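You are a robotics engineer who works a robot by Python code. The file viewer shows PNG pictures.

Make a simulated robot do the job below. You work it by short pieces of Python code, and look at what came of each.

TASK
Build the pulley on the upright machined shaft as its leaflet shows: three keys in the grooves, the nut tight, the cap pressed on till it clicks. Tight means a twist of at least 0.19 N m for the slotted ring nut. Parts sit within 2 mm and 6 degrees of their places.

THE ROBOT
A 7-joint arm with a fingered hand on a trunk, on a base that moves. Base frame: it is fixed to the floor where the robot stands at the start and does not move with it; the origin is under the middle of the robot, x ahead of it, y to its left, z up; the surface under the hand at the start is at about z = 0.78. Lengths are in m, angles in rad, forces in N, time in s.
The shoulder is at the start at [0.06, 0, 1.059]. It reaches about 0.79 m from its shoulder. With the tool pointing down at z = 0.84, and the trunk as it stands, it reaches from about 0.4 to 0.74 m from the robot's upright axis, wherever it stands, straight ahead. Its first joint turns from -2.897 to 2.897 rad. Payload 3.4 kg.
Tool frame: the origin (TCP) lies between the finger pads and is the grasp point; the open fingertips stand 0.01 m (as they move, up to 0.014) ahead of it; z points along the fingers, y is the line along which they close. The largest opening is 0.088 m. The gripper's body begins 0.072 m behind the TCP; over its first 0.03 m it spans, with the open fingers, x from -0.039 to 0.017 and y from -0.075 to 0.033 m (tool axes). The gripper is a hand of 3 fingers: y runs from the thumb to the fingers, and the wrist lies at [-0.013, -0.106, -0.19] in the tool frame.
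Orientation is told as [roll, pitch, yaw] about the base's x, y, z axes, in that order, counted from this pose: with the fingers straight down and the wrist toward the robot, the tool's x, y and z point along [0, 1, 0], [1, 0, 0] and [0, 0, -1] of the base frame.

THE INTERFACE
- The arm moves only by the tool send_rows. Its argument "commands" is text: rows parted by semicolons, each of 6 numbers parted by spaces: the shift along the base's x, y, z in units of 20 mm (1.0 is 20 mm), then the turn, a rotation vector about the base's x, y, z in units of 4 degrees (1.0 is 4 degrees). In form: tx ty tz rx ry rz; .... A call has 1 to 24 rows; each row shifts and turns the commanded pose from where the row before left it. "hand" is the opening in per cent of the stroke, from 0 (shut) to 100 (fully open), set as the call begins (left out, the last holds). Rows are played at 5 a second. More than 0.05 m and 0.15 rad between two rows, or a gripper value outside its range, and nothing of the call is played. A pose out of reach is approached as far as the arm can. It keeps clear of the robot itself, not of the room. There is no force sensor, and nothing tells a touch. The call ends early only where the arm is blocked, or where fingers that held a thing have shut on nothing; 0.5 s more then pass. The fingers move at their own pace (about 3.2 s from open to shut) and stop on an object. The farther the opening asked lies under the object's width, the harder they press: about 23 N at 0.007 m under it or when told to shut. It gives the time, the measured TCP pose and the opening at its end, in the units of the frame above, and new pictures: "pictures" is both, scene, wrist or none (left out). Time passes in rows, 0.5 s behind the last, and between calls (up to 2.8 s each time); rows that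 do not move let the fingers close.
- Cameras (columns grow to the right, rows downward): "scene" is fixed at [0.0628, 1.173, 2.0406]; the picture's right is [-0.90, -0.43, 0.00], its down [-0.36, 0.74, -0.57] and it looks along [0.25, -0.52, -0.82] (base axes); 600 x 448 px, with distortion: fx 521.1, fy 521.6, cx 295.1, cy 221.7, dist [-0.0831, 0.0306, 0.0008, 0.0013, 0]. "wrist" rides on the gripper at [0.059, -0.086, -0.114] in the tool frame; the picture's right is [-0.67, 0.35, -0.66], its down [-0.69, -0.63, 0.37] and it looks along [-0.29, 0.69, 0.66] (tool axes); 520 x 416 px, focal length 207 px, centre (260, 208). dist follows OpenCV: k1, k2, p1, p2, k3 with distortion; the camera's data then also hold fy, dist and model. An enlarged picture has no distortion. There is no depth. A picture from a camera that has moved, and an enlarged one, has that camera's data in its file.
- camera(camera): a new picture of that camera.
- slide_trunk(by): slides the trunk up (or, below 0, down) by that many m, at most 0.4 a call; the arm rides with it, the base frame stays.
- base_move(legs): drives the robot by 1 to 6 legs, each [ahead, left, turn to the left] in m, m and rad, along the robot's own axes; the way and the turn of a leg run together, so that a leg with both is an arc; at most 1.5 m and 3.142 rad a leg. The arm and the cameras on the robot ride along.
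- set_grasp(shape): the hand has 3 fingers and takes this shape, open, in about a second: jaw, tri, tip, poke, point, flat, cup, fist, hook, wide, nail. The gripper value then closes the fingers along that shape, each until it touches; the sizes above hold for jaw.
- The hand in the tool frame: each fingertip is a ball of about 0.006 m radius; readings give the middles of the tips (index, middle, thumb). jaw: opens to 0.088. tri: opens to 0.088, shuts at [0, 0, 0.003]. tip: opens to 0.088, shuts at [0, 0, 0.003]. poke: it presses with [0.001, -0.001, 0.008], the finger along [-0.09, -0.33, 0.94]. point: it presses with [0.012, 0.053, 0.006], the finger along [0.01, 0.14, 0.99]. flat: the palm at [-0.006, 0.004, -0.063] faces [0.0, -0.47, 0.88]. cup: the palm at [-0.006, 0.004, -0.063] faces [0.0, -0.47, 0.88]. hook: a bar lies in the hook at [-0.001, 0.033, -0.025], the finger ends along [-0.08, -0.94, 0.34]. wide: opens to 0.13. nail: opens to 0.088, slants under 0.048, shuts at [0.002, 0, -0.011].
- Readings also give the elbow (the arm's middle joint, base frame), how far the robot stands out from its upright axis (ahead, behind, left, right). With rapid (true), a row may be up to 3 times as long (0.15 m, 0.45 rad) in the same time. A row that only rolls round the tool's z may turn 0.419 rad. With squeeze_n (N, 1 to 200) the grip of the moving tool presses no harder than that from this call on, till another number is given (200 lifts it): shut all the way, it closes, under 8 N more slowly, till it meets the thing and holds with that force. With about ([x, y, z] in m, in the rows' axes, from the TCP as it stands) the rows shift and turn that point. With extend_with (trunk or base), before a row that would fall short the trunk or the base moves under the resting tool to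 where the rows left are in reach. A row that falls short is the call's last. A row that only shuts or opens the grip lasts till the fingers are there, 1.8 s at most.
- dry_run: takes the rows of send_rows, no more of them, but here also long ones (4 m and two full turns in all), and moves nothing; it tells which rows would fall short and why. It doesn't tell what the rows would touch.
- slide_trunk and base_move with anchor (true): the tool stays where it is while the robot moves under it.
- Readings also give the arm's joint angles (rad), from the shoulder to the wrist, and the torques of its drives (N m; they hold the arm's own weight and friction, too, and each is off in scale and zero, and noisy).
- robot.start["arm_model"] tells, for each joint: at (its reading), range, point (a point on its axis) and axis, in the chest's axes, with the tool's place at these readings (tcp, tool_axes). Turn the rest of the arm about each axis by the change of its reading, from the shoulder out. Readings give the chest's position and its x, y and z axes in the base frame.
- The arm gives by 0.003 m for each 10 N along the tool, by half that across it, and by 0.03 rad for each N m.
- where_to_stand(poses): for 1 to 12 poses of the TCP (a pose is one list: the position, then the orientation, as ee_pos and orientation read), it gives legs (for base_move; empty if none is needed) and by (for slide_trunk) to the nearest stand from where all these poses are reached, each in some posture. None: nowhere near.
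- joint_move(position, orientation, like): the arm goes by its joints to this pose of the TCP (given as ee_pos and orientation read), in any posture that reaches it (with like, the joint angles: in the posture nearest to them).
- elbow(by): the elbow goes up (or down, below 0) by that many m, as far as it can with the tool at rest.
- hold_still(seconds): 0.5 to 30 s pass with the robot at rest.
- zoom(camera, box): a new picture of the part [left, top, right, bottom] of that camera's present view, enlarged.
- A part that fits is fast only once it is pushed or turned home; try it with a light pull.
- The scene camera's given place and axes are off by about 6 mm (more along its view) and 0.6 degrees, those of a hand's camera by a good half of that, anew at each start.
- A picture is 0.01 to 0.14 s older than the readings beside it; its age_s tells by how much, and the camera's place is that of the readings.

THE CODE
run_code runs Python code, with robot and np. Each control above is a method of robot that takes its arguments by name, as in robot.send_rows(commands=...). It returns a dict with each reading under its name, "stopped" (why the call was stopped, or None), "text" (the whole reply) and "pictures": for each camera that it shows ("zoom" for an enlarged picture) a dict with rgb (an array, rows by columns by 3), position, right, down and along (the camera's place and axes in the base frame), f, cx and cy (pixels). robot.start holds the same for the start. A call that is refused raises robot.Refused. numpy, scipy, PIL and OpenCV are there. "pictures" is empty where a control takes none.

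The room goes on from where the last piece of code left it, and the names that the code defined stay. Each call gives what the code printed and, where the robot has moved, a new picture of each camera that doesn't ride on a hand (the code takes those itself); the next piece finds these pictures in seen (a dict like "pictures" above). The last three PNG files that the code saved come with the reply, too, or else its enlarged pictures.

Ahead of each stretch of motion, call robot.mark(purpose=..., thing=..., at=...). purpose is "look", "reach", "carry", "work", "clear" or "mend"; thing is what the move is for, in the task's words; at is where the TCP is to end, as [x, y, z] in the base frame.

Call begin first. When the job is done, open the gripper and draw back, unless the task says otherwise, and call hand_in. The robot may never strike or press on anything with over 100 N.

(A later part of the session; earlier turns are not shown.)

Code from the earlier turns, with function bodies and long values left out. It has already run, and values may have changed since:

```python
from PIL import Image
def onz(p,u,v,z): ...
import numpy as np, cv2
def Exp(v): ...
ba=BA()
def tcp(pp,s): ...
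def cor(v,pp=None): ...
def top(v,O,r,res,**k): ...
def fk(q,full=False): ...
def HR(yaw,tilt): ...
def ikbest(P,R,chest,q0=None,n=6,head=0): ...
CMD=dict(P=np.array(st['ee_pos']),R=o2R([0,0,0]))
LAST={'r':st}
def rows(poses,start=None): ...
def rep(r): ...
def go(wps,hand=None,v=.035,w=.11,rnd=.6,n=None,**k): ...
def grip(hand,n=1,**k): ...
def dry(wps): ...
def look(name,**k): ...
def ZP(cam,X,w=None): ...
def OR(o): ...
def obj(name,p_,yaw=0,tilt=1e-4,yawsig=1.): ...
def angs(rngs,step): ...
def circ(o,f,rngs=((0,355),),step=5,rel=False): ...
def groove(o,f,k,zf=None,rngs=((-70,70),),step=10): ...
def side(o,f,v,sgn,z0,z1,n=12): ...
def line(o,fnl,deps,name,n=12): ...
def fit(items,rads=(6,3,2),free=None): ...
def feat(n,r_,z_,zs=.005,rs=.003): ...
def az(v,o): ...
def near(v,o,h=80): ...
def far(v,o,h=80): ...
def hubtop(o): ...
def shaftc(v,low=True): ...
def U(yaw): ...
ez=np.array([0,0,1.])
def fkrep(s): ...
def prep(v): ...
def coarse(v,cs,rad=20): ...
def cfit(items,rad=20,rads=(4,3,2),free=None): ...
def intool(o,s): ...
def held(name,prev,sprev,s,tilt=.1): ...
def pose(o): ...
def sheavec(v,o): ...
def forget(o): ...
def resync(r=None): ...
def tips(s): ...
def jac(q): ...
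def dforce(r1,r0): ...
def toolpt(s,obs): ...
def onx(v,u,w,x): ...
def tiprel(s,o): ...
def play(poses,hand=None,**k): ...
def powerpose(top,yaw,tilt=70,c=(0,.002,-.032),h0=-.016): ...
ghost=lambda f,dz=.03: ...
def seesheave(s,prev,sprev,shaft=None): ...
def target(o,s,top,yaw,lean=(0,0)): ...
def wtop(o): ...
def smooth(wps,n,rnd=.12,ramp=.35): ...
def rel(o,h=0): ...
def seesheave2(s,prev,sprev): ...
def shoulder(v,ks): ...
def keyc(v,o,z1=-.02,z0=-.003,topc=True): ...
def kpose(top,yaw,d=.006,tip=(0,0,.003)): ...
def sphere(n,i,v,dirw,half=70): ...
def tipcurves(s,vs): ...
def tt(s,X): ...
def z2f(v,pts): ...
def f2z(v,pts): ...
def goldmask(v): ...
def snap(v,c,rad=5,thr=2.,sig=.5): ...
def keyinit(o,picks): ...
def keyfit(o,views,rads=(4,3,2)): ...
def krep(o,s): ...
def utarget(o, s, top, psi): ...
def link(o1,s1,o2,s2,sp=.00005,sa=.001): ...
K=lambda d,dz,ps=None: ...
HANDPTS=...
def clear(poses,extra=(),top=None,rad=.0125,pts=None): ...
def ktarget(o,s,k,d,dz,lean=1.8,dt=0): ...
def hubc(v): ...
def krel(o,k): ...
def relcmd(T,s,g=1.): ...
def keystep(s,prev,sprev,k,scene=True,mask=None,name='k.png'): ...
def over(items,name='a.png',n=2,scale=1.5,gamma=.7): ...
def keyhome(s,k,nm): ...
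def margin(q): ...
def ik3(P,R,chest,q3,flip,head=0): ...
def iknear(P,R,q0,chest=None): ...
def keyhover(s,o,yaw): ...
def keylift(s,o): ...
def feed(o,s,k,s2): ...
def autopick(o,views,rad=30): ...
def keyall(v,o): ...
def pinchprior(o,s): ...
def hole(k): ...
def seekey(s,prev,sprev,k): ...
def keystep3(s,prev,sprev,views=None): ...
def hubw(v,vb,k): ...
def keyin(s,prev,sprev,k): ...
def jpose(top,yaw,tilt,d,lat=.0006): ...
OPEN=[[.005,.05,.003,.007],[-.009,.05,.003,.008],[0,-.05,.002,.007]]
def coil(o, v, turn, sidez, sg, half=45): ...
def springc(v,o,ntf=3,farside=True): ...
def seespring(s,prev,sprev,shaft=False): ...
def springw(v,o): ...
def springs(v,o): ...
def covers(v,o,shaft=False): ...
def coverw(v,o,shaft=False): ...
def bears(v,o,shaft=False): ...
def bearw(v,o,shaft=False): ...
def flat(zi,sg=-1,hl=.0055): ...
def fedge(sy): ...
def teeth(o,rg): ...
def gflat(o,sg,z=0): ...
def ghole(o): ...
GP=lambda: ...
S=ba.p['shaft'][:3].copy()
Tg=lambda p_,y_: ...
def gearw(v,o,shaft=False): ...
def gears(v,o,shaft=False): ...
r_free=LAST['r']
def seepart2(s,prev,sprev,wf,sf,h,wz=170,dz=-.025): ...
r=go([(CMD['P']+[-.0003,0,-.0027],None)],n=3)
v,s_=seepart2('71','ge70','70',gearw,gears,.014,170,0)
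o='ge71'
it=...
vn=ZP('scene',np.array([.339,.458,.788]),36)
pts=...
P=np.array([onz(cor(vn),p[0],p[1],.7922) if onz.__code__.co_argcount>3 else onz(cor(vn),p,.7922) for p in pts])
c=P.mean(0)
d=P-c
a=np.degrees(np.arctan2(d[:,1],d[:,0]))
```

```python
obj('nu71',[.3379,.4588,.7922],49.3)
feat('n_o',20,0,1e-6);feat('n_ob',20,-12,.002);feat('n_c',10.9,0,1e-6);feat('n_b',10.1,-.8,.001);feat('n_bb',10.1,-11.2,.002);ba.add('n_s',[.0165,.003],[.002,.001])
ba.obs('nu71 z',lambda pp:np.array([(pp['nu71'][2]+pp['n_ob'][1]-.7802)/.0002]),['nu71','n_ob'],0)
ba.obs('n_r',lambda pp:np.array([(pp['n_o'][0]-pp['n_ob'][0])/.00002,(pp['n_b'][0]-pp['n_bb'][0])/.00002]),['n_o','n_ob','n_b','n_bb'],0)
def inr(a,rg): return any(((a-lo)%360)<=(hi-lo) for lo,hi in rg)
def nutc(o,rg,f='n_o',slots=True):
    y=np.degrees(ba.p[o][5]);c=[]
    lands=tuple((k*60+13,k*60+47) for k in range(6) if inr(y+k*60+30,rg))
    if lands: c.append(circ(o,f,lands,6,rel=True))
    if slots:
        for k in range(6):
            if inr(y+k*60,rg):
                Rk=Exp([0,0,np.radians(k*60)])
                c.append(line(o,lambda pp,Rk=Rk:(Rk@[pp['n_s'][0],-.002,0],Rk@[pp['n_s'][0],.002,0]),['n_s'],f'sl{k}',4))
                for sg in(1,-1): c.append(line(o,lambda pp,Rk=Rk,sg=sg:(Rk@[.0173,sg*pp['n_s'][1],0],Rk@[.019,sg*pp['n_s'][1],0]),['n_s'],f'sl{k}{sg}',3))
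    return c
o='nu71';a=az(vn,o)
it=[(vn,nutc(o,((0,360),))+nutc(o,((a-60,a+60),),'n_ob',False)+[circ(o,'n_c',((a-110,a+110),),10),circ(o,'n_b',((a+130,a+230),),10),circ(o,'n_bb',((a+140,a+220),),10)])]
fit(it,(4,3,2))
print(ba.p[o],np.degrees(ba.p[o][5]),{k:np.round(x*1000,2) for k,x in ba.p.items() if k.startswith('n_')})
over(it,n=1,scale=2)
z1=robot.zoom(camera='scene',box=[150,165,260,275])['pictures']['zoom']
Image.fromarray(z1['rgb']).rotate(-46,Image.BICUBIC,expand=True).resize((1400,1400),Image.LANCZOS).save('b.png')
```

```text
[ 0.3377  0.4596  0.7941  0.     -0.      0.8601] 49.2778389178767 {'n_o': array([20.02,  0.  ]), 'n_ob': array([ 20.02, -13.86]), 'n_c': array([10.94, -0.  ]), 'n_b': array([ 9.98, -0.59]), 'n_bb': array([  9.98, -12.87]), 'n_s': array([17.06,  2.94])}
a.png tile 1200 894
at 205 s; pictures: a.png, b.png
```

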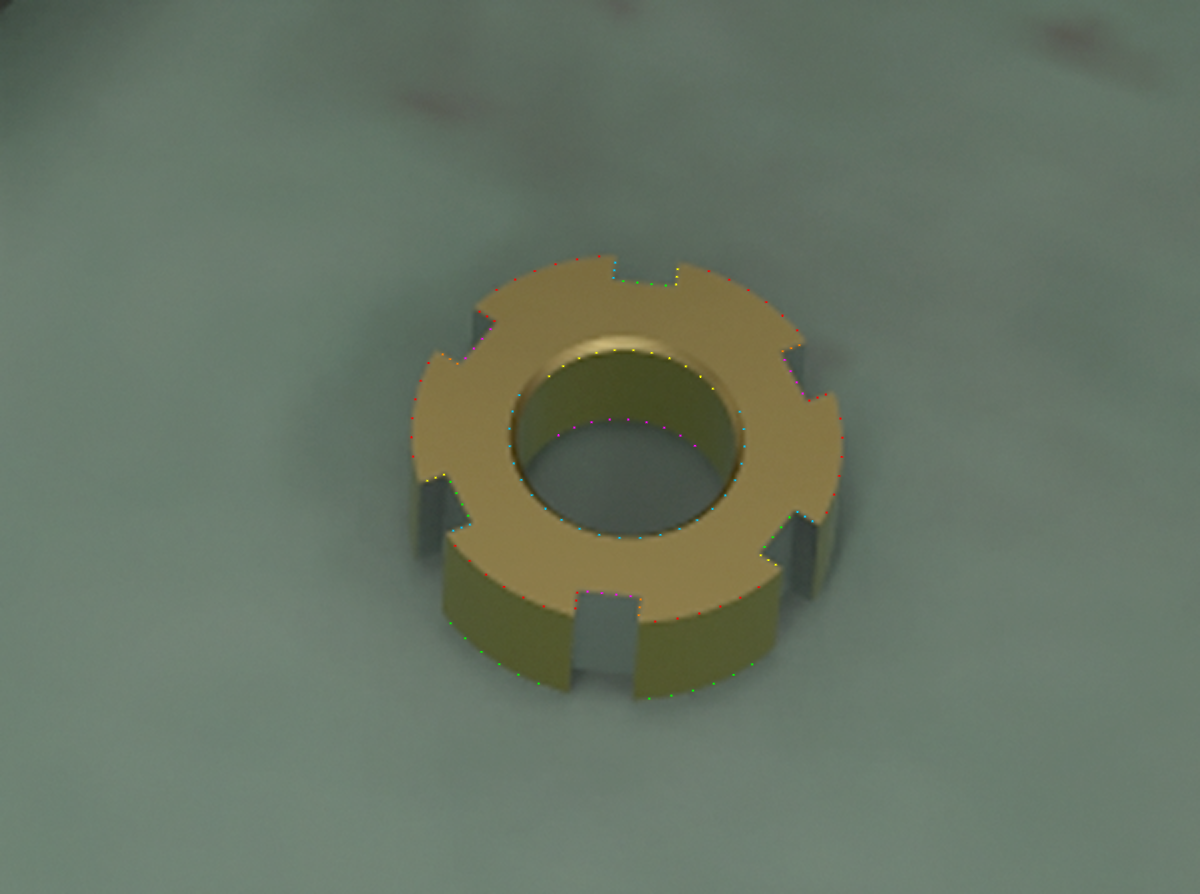

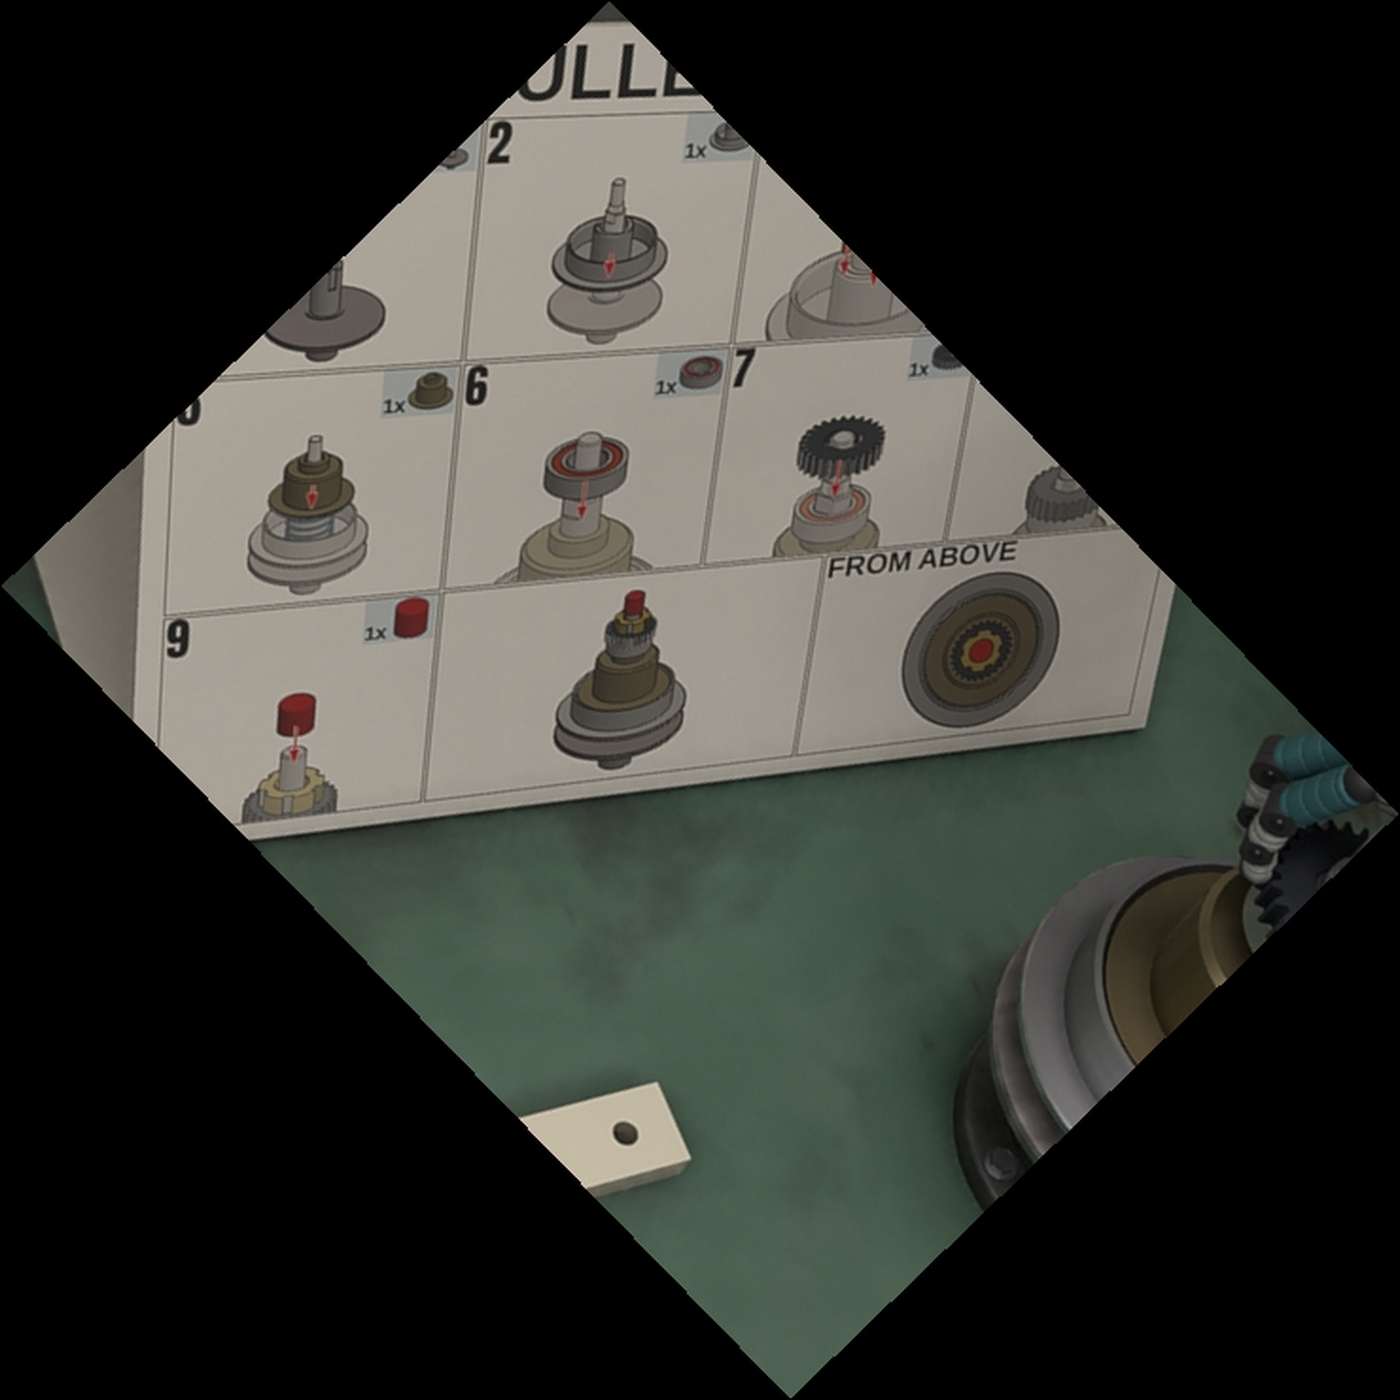

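```python
STACK=[(.008,0),(.0275,-.040),(.041,-.078),(.074,-.126)]
def clear2(poses,pts=None,extra=()):
    out=[];A=np.r_[HANDPTS[4:] if pts is None else pts,np.array(extra).reshape(-1,4)]
    for p_,R_ in poses:
        X=p_+A[:,:3]@R_.T;dr=np.hypot(*(X-S)[:,:2].T)
        d=np.min([np.hypot(np.maximum(dr-r_,0),np.maximum(X[:,2]-S[2]-z_,0))-A[:,3] for r_,z_ in STACK],0)
        out.append((round(d.min()*1000),int(d.argmin())))
    return out
print({k:np.round(x*1000,1) for k,x in ba.p.items() if k.startswith('c_') or k.startswith('g_')})
N=ba.p['nu71'][:3].copy()
for y in (49.3,79.3,95,109.3,125):
    for t in (0,4):
        G=jpose(N,y,t,.0036,-.0009)
        m,q=ikbest(G[0],G[1],np.array(LAST['r']['chest position']),LAST['r']['joint angles'],n=1)
        print(y,t,clear2([G,(G[0]+.05*ez,G[1]),(G[0]+.1*ez,G[1])],extra=OPEN),round(m,2),None if q is None else np.round(q,2))
        if q is not None: print('    ',np.round(fk(q,True)[2][3:]+LAST['r']['chest position'],3).tolist())
G=jpose(N,109.3,4,.0036,-.0009)
dry([(CMD['P']+.06*ez,CMD['R']),([.39,.445,1.04],HR(80,4)),(G[0]+.12*ez,HR(100,4)),(G[0]+.04*ez,G[1]),G])
```

```text
{'c_bore': array([12.7,  0. ]), 'c_boss': array([19., -0.]), 'c_top': array([ 33. , -11.9]), 'c_out': array([ 36., -15.]), 'c_fl': array([ 52.8, -57.2]), 'c_bb': array([ 12.7, -15.5]), 'g_t': array([ 29. ,  24.9,   0.9,   2.1, -39.4]), 'g_f': array([10.2]), 'g_b': array([12.7,  0. ])}
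49.3 0 [(40, 4), (40, 4), (42, 16)] 0.12 [-1.53  0.82 -0.96  2.44  2.33  0.82 -2.16]
     [[0.095, 0.449, 1.222], [0.169, 0.442, 1.147], [0.278, 0.372, 0.98], [0.305, 0.404, 0.924]]
49.3 4 [(35, 4), (35, 4), (42, 16)] 0.14 [-1.4   0.77 -0.89  2.42  2.26  0.83 -2.17]
     [[0.118, 0.435, 1.232], [0.189, 0.428, 1.154], [0.288, 0.363, 0.979], [0.312, 0.398, 0.923]]
79.3 0 [(15, 11), (38, 11), (56, 9)] 0.28 [-1.2   0.77 -0.82  2.29  1.89  0.99 -2.46]
     [[0.154, 0.421, 1.23], [0.228, 0.414, 1.156], [0.33, 0.354, 0.98], [0.338, 0.395, 0.924]]
79.3 4 [(6, 11), (31, 11), (54, 9)] 0.32 [-1.    0.7  -0.65  2.24  1.75  0.92 -2.41]
     [[0.178, 0.393, 1.241], [0.249, 0.392, 1.164], [0.343, 0.351, 0.979], [0.347, 0.394, 0.923]]
95 0 [(0, 11), (28, 11), (48, 11)] 0.39 [-0.04  0.62  0.32  2.18  1.13  0.5  -2.41]
     [[0.236, 0.264, 1.253], [0.296, 0.298, 1.174], [0.359, 0.356, 0.98], [0.355, 0.398, 0.924]]
95 4 [(-9, 11), (22, 11), (40, 11)] 0.44 [-0.25  0.62  0.1   2.12  1.16  0.65 -2.34]
     [[0.232, 0.293, 1.251], [0.297, 0.32, 1.173], [0.372, 0.357, 0.979], [0.364, 0.398, 0.923]]
109.3 0 [(-13, 11), (20, 11), (36, 11)] 0.5 [ 0.08  0.7   0.46  2.06  0.69  0.57 -2.23]
     [[0.252, 0.245, 1.237], [0.315, 0.286, 1.164], [0.384, 0.364, 0.98], [0.37, 0.404, 0.924]]
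109.3 4 [(-21, 11), (12, 11), (28, 11)] 0.56 [-0.01  0.71  0.37  2.01  0.69  0.67 -2.17]
     [[0.253, 0.26, 1.235], [0.32, 0.299, 1.163], [0.396, 0.368, 0.979], [0.379, 0.407, 0.923]]
125 0 [(-24, 11), (3, 13), (25, 11)] 0.63 [-0.03  0.74  0.37  1.94  0.55  0.76 -2.29]
     [[0.258, 0.265, 1.229], [0.326, 0.305, 1.16], [0.408, 0.38, 0.98], [0.384, 0.415, 0.924]]
125 4 [(-30, 11), (-7, 13), (14, 13)] 0.66 [-0.28  0.74  0.11  1.88  0.71  0.9  -2.34]
     [[0.25, 0.305, 1.229], [0.323, 0.338, 1.161], [0.419, 0.388, 0.979], [0.391, 0.42, 0.923]]
every row is in reach
fingertips at the last pose, as now bent (base frame): [[0.323, 0.485, 0.788], [0.336, 0.49, 0.787], [0.349, 0.429, 0.789]]
at 205 s; pictures: scene
```

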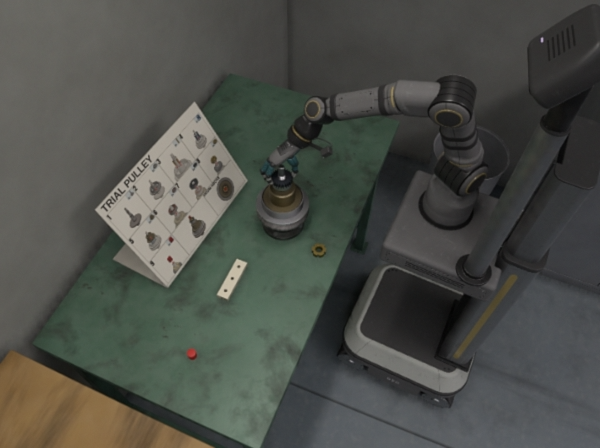

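```python
G=jpose(N,51.7,4,.0024,-.0009)
pth=[(CMD['P']+.06*ez,CMD['R']),([.39,.445,1.04],HR(48,4)),(G[0]+.12*ez,G[1]),(G[0]+.04*ez,G[1]),G]
r=dry(pth);print({k:x for k,x in r.items() if k not in('text','pictures')})
for y0,y1 in((150,-110),(170,-140),(190,-170)):
    ys=np.linspace(y0,y1,9)
    try: r=dry(pth+[(G[0]+.14*ez,G[1]),([.38,.445,1.05],HR(100,4)),(S+.03*ez,HR(y0,4))]+[(S-.025*ez,HR(y,4)) for y in ys])
    except Exception as e: print(e)
```

```text
every row is in reach
fingertips at the last pose, as now bent (base frame): [[0.352, 0.486, 0.789], [0.363, 0.478, 0.788], [0.318, 0.434, 0.79]]
{'stopped': None, 'every row is in reach': '', 'fingertips at the last pose, as now bent (base frame)': [[0.352, 0.486, 0.789], [0.363, 0.478, 0.788], [0.318, 0.434, 0.79]]}
would fall short: row 8 (row 8: joint 6 at its end (1 is at the shoulder); short by 0.009 m and 0.087 rad; another posture of the arm reaches the last pose; with extend_with the robot looks for a place from which the rows are in reach)
fingertips at the last pose, as now bent (base frame): [[0.469, 0.385, 1.003], [0.456, 0.39, 1.002], [0.485, 0.446, 1.003]]
would fall short: row 8, 9, 10, 17 (row 8: joint 6 at its end (1 is at the shoulder); short by 0.025 m and 0.314 rad; the last pose is in reach with the trunk moved by 0.05 m; with extend_with the robot looks for a place from which the rows are in reach)
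fingertips at the last pose, as now bent (base frame): [[0.455, 0.392, 1.003], [0.446, 0.403, 1.002], [0.499, 0.436, 1.003]]
would fall short: row 8, 9, 10, 17 (row 8: joint 6 at its end (1 is at the shoulder); short by 0.034 m and 0.541 rad; no clear posture reaches the last pose from here; it does with the base 0.1 m ahead and 0.0 to the left; it does with the tool turned by [0.052, -0.262, 0.017] rad about the base axes; with extend_with the robot looks for a place from which the rows are in reach)
fingertips at the last pose, as now bent (base frame): [[0.446, 0.404, 1.003], [0.444, 0.418, 1.002], [0.506, 0.421, 1.003]]
at 205 s; pictures: scene
```

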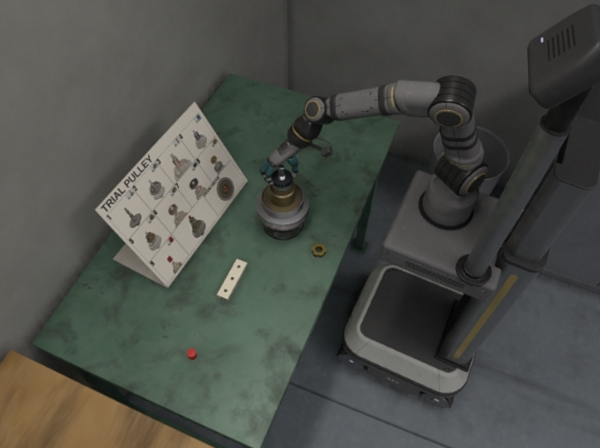

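```python
robot.mark(purpose='clear',thing='gear',at=(CMD['P']+.05*ez).tolist())
r=grip(82,2)
pre=(G[0]+.03*ez,G[1])
wp=[(CMD['P']+.062*ez,CMD['R']),([.37,.452,1.035],HR(49,4)),(G[0]+.15*ez,G[1]),pre]
ps=smooth(wp,17,rnd=.05)
O82=[[0.005, 0.042, 0.003, 0.007], [-0.009, 0.042, 0.003, 0.008], [0, -0.042, 0.002, 0.007]]
cl=clear2(ps,HANDPTS[6:],O82);print(cl)
if min(c[0] for c in cl)>3:
    robot.mark(purpose='reach',thing='slotted ring nut',at=G[0].tolist())
    r=play(ps)
    look('72')
    v=ZP('wrist',N,110);vn=ZP('scene',N,45)
    over([(v,nutc('nu71',((0,360),))),(vn,nutc('nu71',((0,360),)))],scale=1.5)
```

```text
t 205.9 pos [0.4736, 0.4157, 0.983] ori [ 2.1 -0.8 44.5] err mm [ 0.9 -0.4 -0.1] deg [ 0.35  0.02 -0.03] grip 0.0725 stop None
   tips [[0.005, 0.0421, 0.0032], [-0.0092, 0.0417, 0.0044], [0.0001, -0.0434, 0.0026]] q [-1.04, 0.267, -0.904, 1.962, 1.009, 0.682, -1.262] tq [0.11, -6.41, -1.42, -5.15, 0.32, -0.12, -0.01]
[(-4, 7), (-4, 7), (7, 7), (24, 14), (21, 14), (32, 14), (54, 14), (64, 14), (70, 14), (67, 14), (51, 14), (44, 14), (42, 8), (40, 2), (36, 2), (36, 2), (36, 2)]
at 206 s; pictures: scene
```

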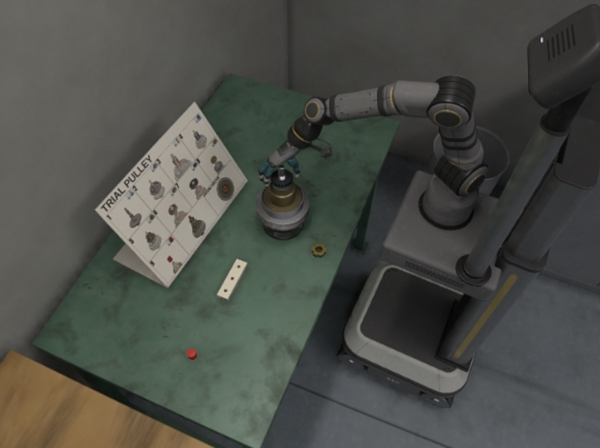

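```python
robot.mark(purpose='reach',thing='slotted ring nut',at=G[0].tolist())
r=play(ps)
look('72')
v=ZP('wrist',N,110);vn=ZP('scene',N,45)
over([(v,nutc('nu71',((0,360),))),(vn,nutc('nu71',((0,360),)))],scale=1.5)
```

```text
t 209.8 pos [0.3383, 0.4612, 0.8208] ori [ 3.8  0.1 51.6] err mm [ 1.   0.6 -0.9] deg [-0.14 -0.09 -0.08] grip 0.0725 stop None
   tips [[0.005, 0.0421, 0.0032], [-0.0092, 0.0417, 0.0044], [0.0001, -0.0434, 0.0026]] q [-2.512, -0.744, -2.058, 2.442, 0.716, -0.272, -1.463] tq [-0.47, 6.05, 3.09, -2.42, -0.16, -0.07, -0.02]
a.png tile 900 670
at 210 s; pictures: scene, a.png
```

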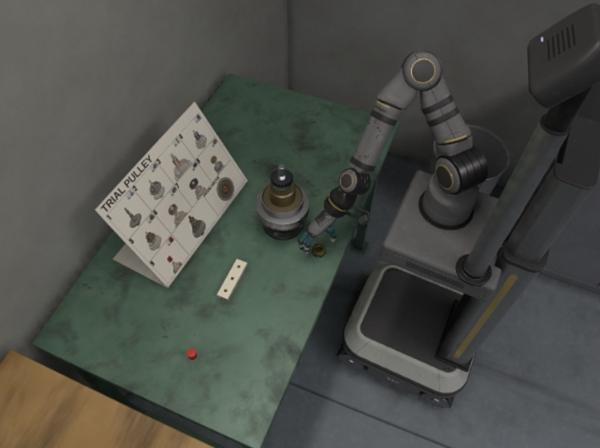

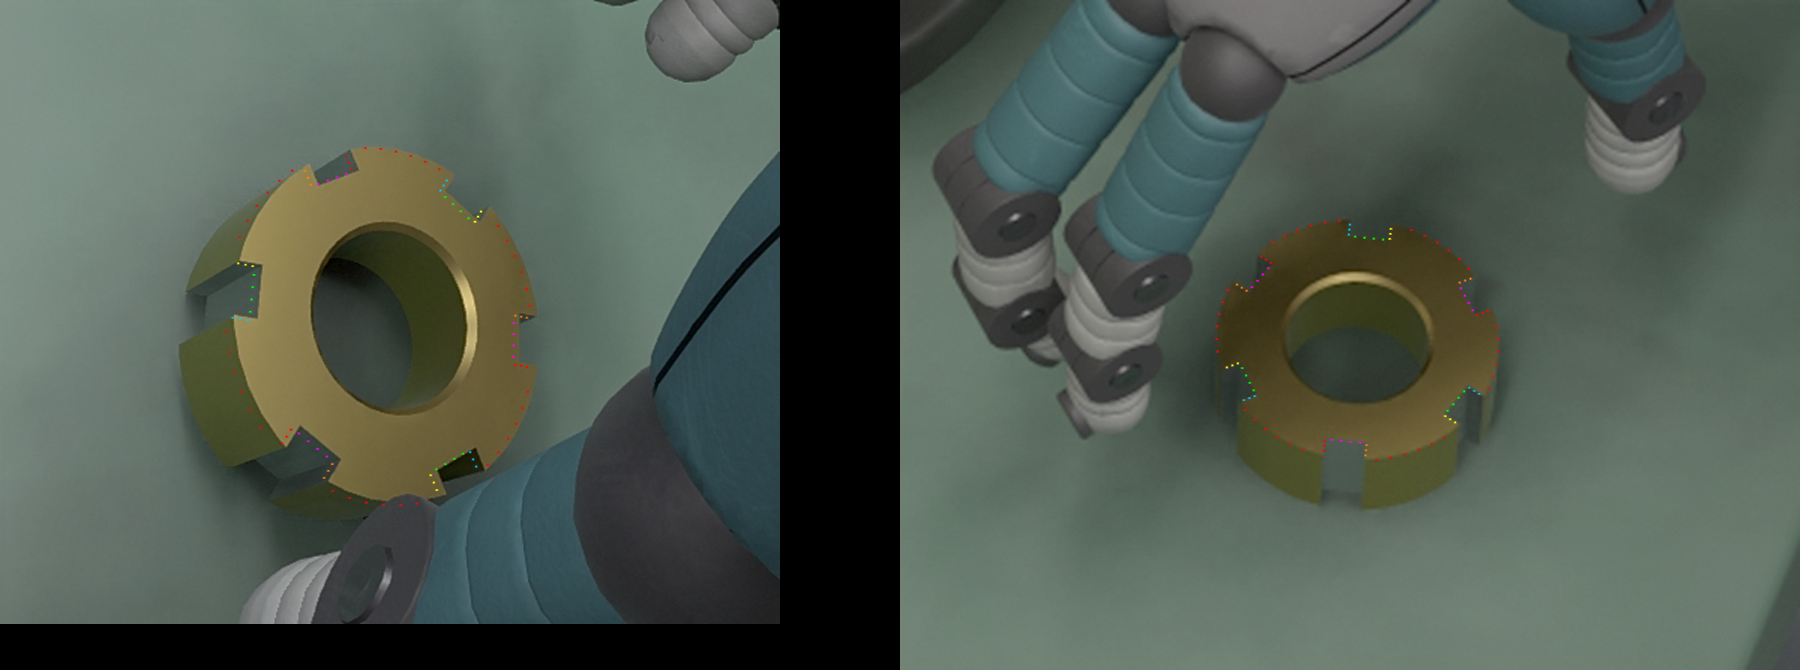

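```python
def nutw(v,o,shaft=False):
    a=az(v,o);c=nutc(o,((a-125,a+10),))+nutc(o,((a-70,a+10),),'n_ob',False)
    if shaft: return c+[circ(o,'n_c',((a-110,a+20),),10)]
    return c+[circ(o,'n_c',((a-200,a+40),),10),circ(o,'n_b',((a+140,a+230),),10)]
def nuts(v,o,shaft=False):
    a=az(v,o);psi=np.degrees(np.arctan2(CMD['R'][1,1],CMD['R'][0,1]));y=np.degrees(ba.p[o][5])
    rg=[(x-1,x+1) for x in y+30*np.arange(12) if not inr(x,((psi-35,psi+35),(psi+165,psi+195))+(((a+140,a+220),) if shaft else ()))]
    return nutc(o,rg)+nutc(o,[g for g in rg if inr(g[0]+1,((a-55,a+55),))],'n_ob',False)+[circ(o,'n_c',((a-100,a+100),),10)]
o='nu71';a=az(v,o)
it=[(v,nutc(o,((a-230,a+30),))+nutc(o,((a-70,a+10),),'n_ob',False)+[circ(o,'n_c',step=10),circ(o,'n_b',((a+130,a+230),),10),circ(o,'n_bb',((a+140,a+210),),10)]),(vn,nuts(vn,o))]
cfit(it,10,(3,2,2))
print(ba.p[o],np.degrees(ba.p[o][5]),{k:np.round(x*1000,2) for k,x in ba.p.items() if k.startswith('n_')},(tcp(ba.p,'72')[0]-CMD['P'])*1000)
over(it)
N=ba.p[o][:3].copy();G=jpose(N,51.7,4,.0024,-.0009)
for y0,y1 in((110,-110),(130,-130),(150,-150)):
    ys=np.linspace(y0,y1,13)
    try: r=dry([G,(G[0]+.14*ez,G[1]),([.38,.445,1.04],HR(85,4)),(S+.025*ez,HR(y0,4))]+[(S-.025*ez,HR(y,4)) for y in ys])
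    except Exception as e: print(e)
```

```text
shift wrist 4 -1
shift scene 0 0
[ 0.3377  0.4596  0.7941  0.     -0.      0.8604] 49.294679877507264 {'n_o': array([19.97, -0.  ]), 'n_ob': array([ 19.96, -13.92]), 'n_c': array([10.93,  0.  ]), 'n_b': array([10.12, -0.87]), 'n_bb': array([ 10.12, -13.15]), 'n_s': array([17.03,  2.94])} [ 0.1286  0.3925 -0.7258]
a.png tile 900 670
every row is in reach
fingertips at the last pose, as now bent (base frame): [[0.465, 0.373, 1.003], [0.452, 0.378, 1.001], [0.489, 0.455, 1.002]]
every row is in reach
fingertips at the last pose, as now bent (base frame): [[0.451, 0.379, 1.003], [0.44, 0.388, 1.001], [0.502, 0.447, 1.002]]
would fall short: row 4, 17 (row 4: joint 6 at its end (1 is at the shoulder); short by 0.006 m and 0.07 rad; the last pose is in reach with the trunk moved by 0.05 m; with extend_with the robot looks for a place from which the rows are in reach)
fingertips at the last pose, as now bent (base frame): [[0.44, 0.389, 1.003], [0.433, 0.401, 1.001], [0.511, 0.436, 1.002]]
at 210 s; pictures: scene, a.png
```

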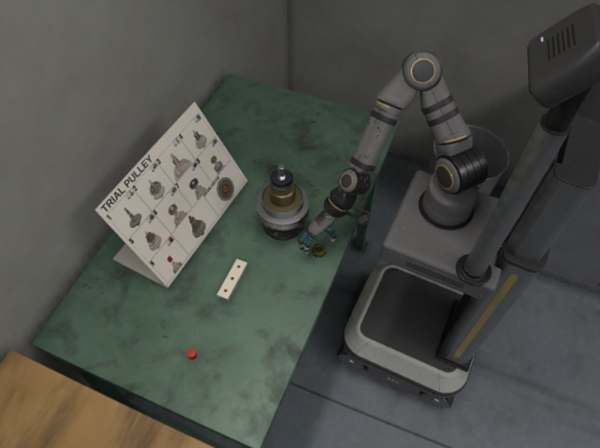

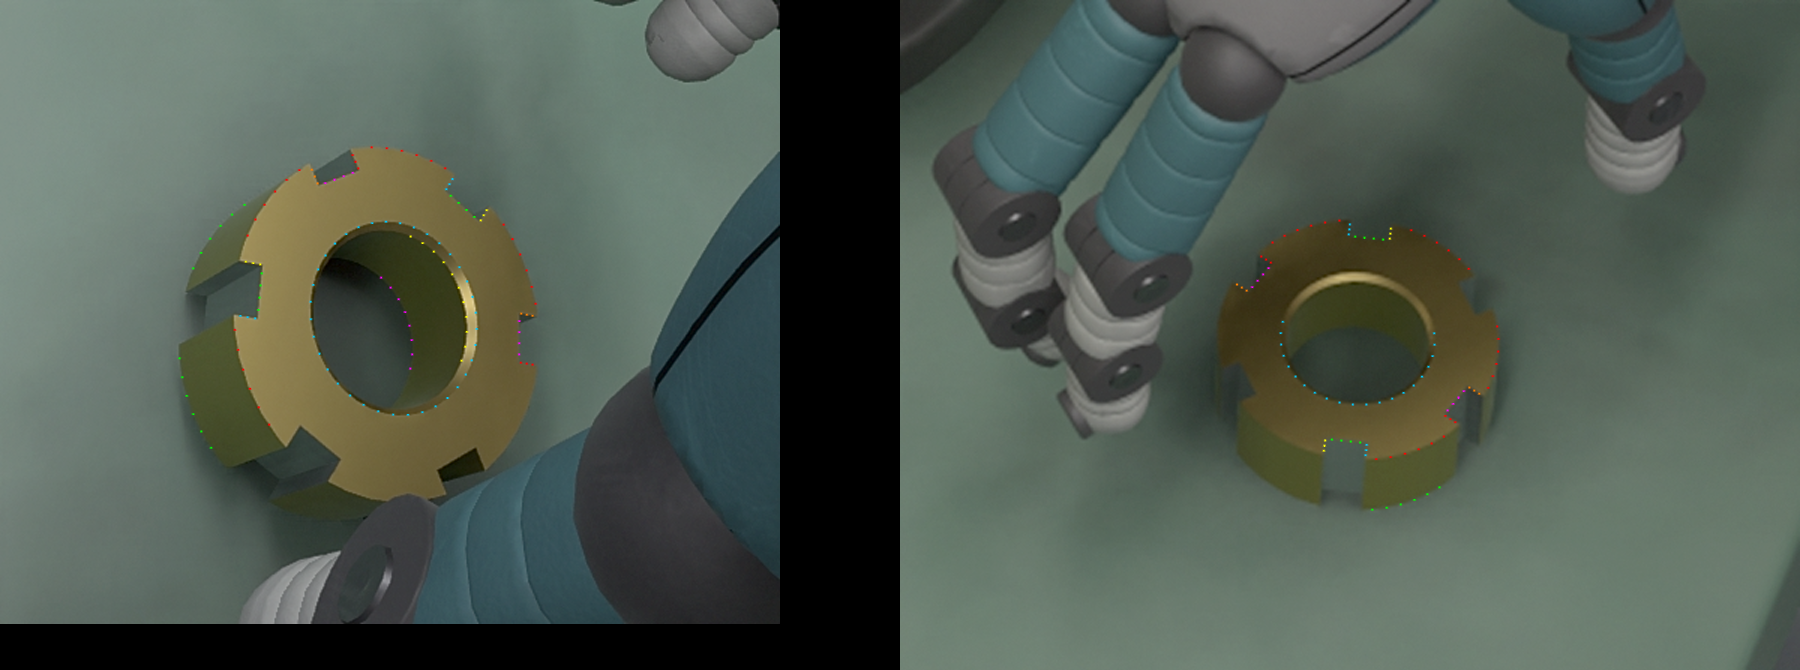

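```python
r=go([(G[0]+[0,-.0002,.0003],G[1])],hand=60,n=5)
r=grip(0,2,squeeze_n=200)
look('73')
ba.add('nu73',ba.p['nu71'].copy(),[.05]*3+[.1,.1,1.]);o='nu73'
v=ZP('wrist',N,130);vn=ZP('scene',N,45)
it=[(v,nutw(v,o)),(vn,nuts(vn,o))];cfit(it,14,(4,3,2))
print(ba.p[o][:3],np.degrees(ba.p[o][3:]),'in tool',intool(o,'73')[0]*1000,(tcp(ba.p,'73')[0]-CMD['P'])*1000)
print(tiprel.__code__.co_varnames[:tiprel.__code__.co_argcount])
over(it)
```

```text
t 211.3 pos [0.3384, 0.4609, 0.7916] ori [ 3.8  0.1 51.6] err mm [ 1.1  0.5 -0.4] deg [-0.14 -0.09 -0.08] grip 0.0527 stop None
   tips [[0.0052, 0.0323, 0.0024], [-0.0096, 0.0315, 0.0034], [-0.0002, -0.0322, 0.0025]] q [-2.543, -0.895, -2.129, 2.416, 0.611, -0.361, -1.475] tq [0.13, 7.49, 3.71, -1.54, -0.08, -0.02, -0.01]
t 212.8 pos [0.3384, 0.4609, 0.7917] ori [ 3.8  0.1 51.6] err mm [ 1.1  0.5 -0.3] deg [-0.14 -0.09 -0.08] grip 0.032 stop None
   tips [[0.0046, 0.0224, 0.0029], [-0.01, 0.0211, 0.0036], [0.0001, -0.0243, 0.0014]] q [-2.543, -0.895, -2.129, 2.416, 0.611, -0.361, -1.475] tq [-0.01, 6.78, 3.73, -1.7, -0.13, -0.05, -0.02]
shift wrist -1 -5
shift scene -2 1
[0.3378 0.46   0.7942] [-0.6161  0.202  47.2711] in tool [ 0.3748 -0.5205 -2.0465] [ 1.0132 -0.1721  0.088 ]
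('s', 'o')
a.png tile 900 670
at 213 s; pictures: scene, a.png
```

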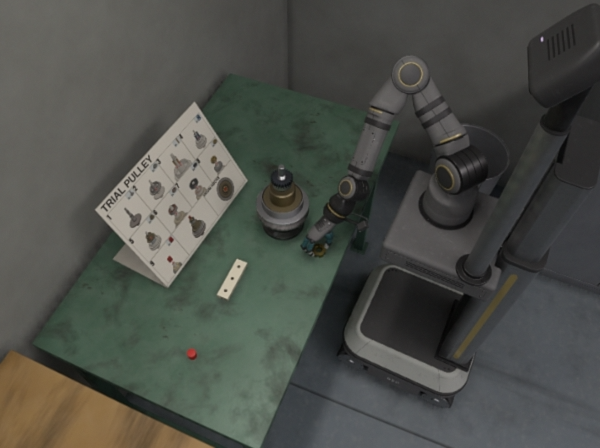

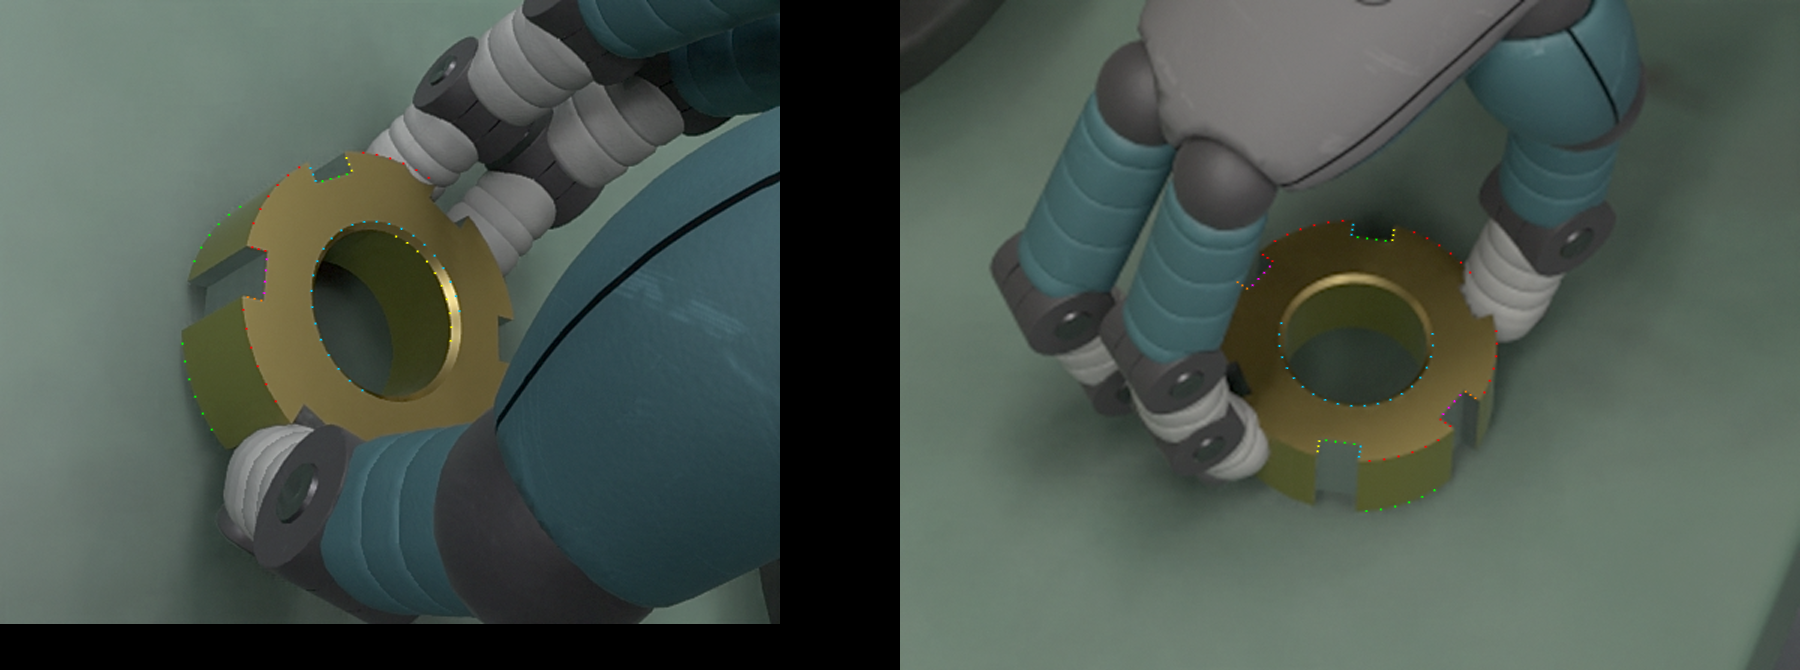

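```python
T=utarget('nu73','73',S+[0,0,.019],128)
def Rpsi(psi): return utarget('nu73','73',S,psi)[1]
wp=[(CMD['P']+[0,0,.12],Rpsi(62)),([.365,.45,1.045],Rpsi(95)),(T[0]+[-.02,.005,.018],Rpsi(123)),(T[0]+[0,0,.012],Rpsi(127)),T]
ps=smooth(wp,19,rnd=.04)
cl=clear2(ps,HANDPTS[4:],[[.014*np.cos(t),.014*np.sin(t),.005,.008] for t in np.arange(8)*np.pi/4]+[[0,0,.005,.007],[.005,.023,.003,.007],[-.01,.022,.003,.007],[0,-.024,.003,.007]]);print(cl)
r=dry(ps)
if min(c[0] for c in cl)>=3 and 'every row' in r['text']:
    robot.mark(purpose='carry',thing='slotted ring nut',at=(S-.02*ez).tolist())
    r=play(ps)
    look('74');o='nu74';held(o,'nu73','73','74')
    v=ZP('wrist',ba.p[o][:3]-.012*ez,150);s_=ZP('scene',ba.p[o][:3]-.015*ez,55)
    rel(o,.014)
    over([(v,nutw(v,o)+shaftc(v,False)),(s_,nuts(s_,o)+shaftc(s_,False))])
```

```text
[(34, 11), (36, 11), (37, 4), (41, 4), (46, 10), (46, 19), (51, 19), (65, 19), (71, 19), (74, 19), (75, 19), (67, 20), (48, 20), (32, 20), (22, 20), (17, 20), (12, 20), (6, 20), (4, 20)]
every row is in reach
fingertips at the last pose, as now bent (base frame): [[0.456, 0.429, 1.045], [0.469, 0.438, 1.044], [0.489, 0.396, 1.045]]
t 217.1 pos [0.4741, 0.4139, 1.0476] ori [  4.   -0.5 128.1] err mm [ 1.1 -1.5  0.5] deg [-0.02 -0.27  0.11] grip 0.0285 stop None
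   tips [[0.0057, 0.0204, 0.003], [-0.0084, 0.0207, 0.003], [0.0022, -0.0241, 0.0029]] q [-2.866, -0.925, -2.093, 0.948, -0.12, 1.744, -1.637] tq [0.35, 12.88, 3.82, -3.72, 0.57, 0.02, 0.0]
nu74 top-shaft [ 1.13 -1.54 19.54] bottom [ 1.17 -1.56  5.54] lean [-0.16  0.12] dyaw 120.15
a.png tile 900 670
at 217 s; pictures: scene, a.png
```

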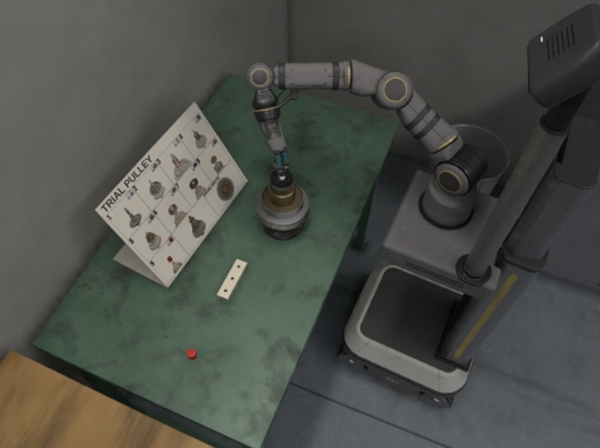

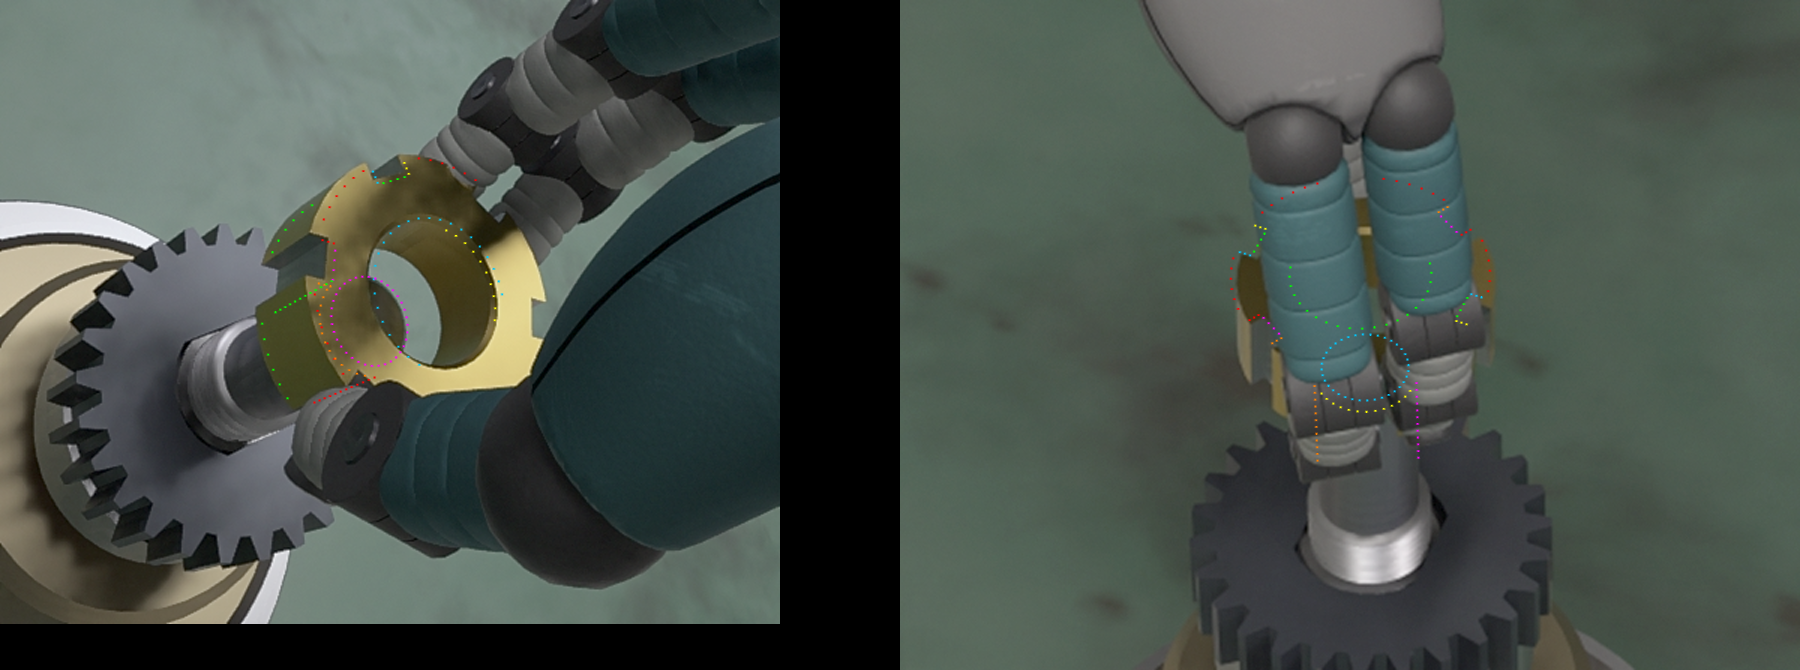

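```python
def refw(v):
    a=az(v,'ge71');return [teeth('ge71',((a-115,a+70),))]
ih=[(v,refw(v)+[side('shaft','s_8',v,s,-.018,-.027) for s in(1,-1)])];cfit(ih,12,(3,2))
o='nu74';held(o,'nu73','73','74')
def nutside(s_,o):
    a=az(s_,o);y=np.degrees(ba.p[o][5])
    t=[(x-y,x-y+.1) for x in np.r_[np.arange(a+70,a+112,5),np.arange(a-110,a-68,5)] if 12<(x-y)%60<48]
    return [circ(o,'n_o',t,5,rel=True)]
it=[(v,nutw(v,o)+[circ(o,'n_bb',((az(v,o)+150,az(v,o)+220),),10)]),(s_,nutside(s_,o))];cfit(it[:1],14,(4,3,2));fit(it,(4,3,2));rel(o,.014)
print('tcp-cmd',(tcp(ba.p,'74')[0]-CMD['P'])*1000,'in tool',intool(o,'74')[0]*1000,np.degrees(intool(o,'74')[1][:2,2]))
over([(v,it[0][1]+ih[0][1]),it[1]])
```

```text
shift wrist -2 2
shift wrist -4 -3
nu74 top-shaft [ 0.08 -1.39 18.94] bottom [ 0.31 -1.22  4.94] lean [-0.94 -0.68] dyaw 119.0
tcp-cmd [ 0.9626 -0.8997  0.22  ] in tool [ 1.3271 -0.4036 -1.6766] [5.2305 0.4918]
a.png tile 900 670
at 217 s; pictures: a.png
```

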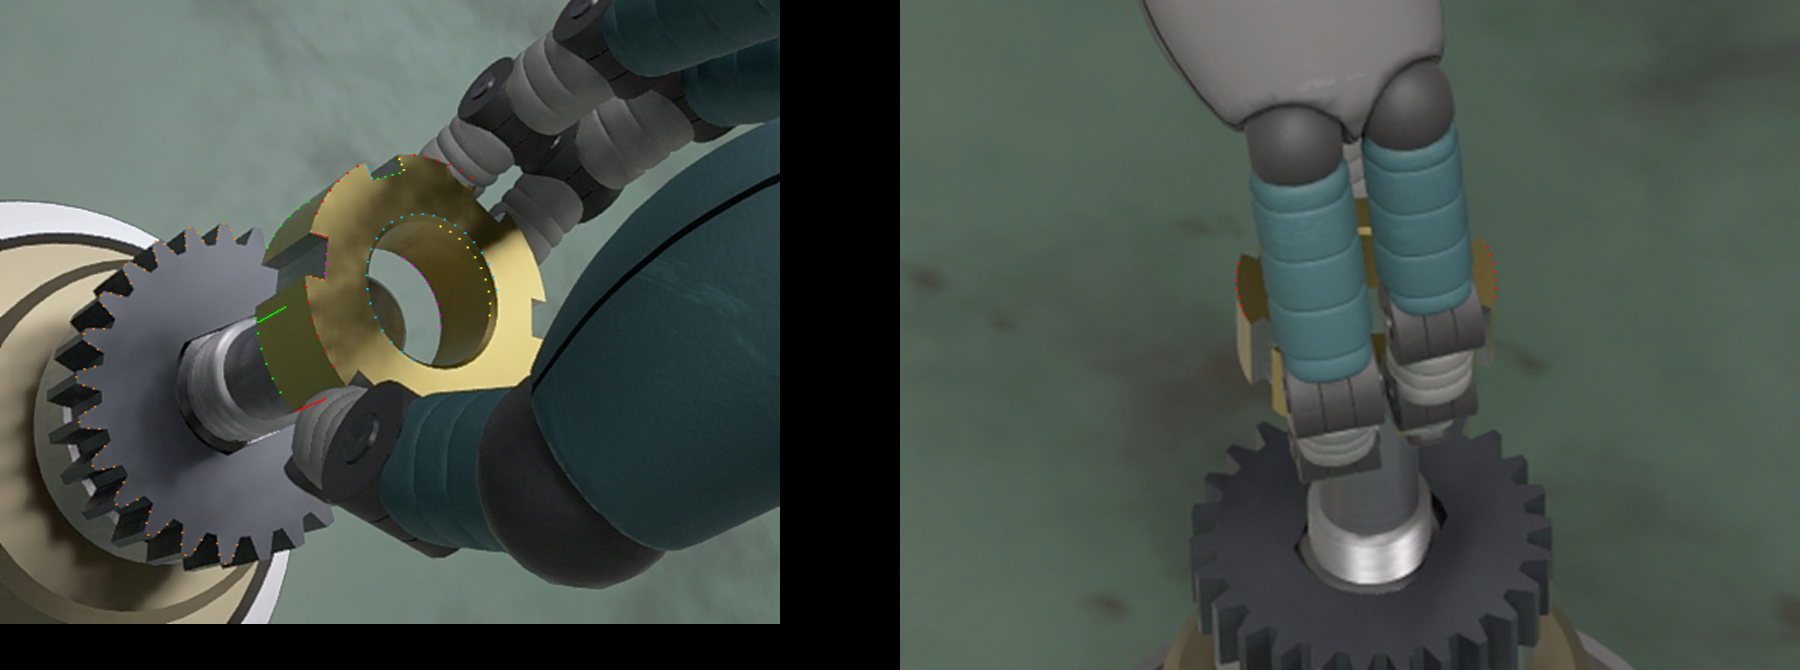

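```python
r_free=LAST['r']
T=relcmd(utarget('nu74','74',S+[0,0,-.013],130),'74',.7)
r=go([(T[0]+[0,0,.028],T[1]),T],n=6,rnd=0)
print(dforce(r,r_free))
def seenut(s,prev,sprev,scene=True):
    look(s);o='nu'+s;held(o,prev,sprev,s);v=ZP('wrist',S-.025*ez,150);s_=ZP('scene',S-.025*ez,50)
    a=az(v,'ge71')
    ih=[(v,[teeth('ge71',((a-95,a+5),)),circ('shaft','s_8',((a-90,a),),10),circ('shaft','s_top',((a-170,a),),10)])];cfit(ih,12,(3,2));held(o,prev,sprev,s)
    psi=np.degrees(np.arctan2(CMD['R'][1,1],CMD['R'][0,1]))
    it=[(v,nutw(v,o,True))]+([(s_,nutside(s_,o) if abs(psi-118)<25 else nuts(s_,o,True))] if scene else [])
    cfit(it[:1],12,(4,3));fit(it,(4,3,2));rel(o,.014)
    t_,R_=intool(o,s)
    print('tcp-cmd',(tcp(ba.p,s)[0]-CMD['P'])*1000,'in tool',t_*1000,np.degrees(R_[:2,2]),'nut yaw - psi',(np.degrees(ba.p[o][5])-psi+30)%60-30)
    over([(v,it[0][1]+ih[0][1]),it[1] if scene else (s_,[])]);return v,s_
v,s_=seenut('75','nu74','74')
```

```text
t 218.6 pos [0.475, 0.4156, 1.0164] ori [  5.2  -0.6 130.1] err mm [ 1.9 -1.   1.2] deg [ 0.04 -0.13  0.07] grip 0.0286 stop None
   tips [[0.0057, 0.0204, 0.003], [-0.0084, 0.0207, 0.003], [0.0022, -0.0241, 0.0029]] q [-2.829, -1.066, -1.909, 0.97, -0.321, 1.744, -1.593] tq [0.11, 12.21, 4.29, -2.89, 0.5, 0.03, -0.03]
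[ 1.  -0.7  1.6]
shift wrist 4 1
shift wrist 0 0
nu75 top-shaft [  0.72  -1.03 -12.  ] bottom [  0.7   -1.02 -26.  ] lean [ 0.08 -0.01] dyaw 121.15
tcp-cmd [ 1.4519 -1.4902  0.9459] in tool [ 1.4599 -0.4997 -1.8687] [5.2645 0.617 ] nut yaw - psi -5.2984393509708525
a.png tile 900 670
at 219 s; pictures: scene, a.png
```

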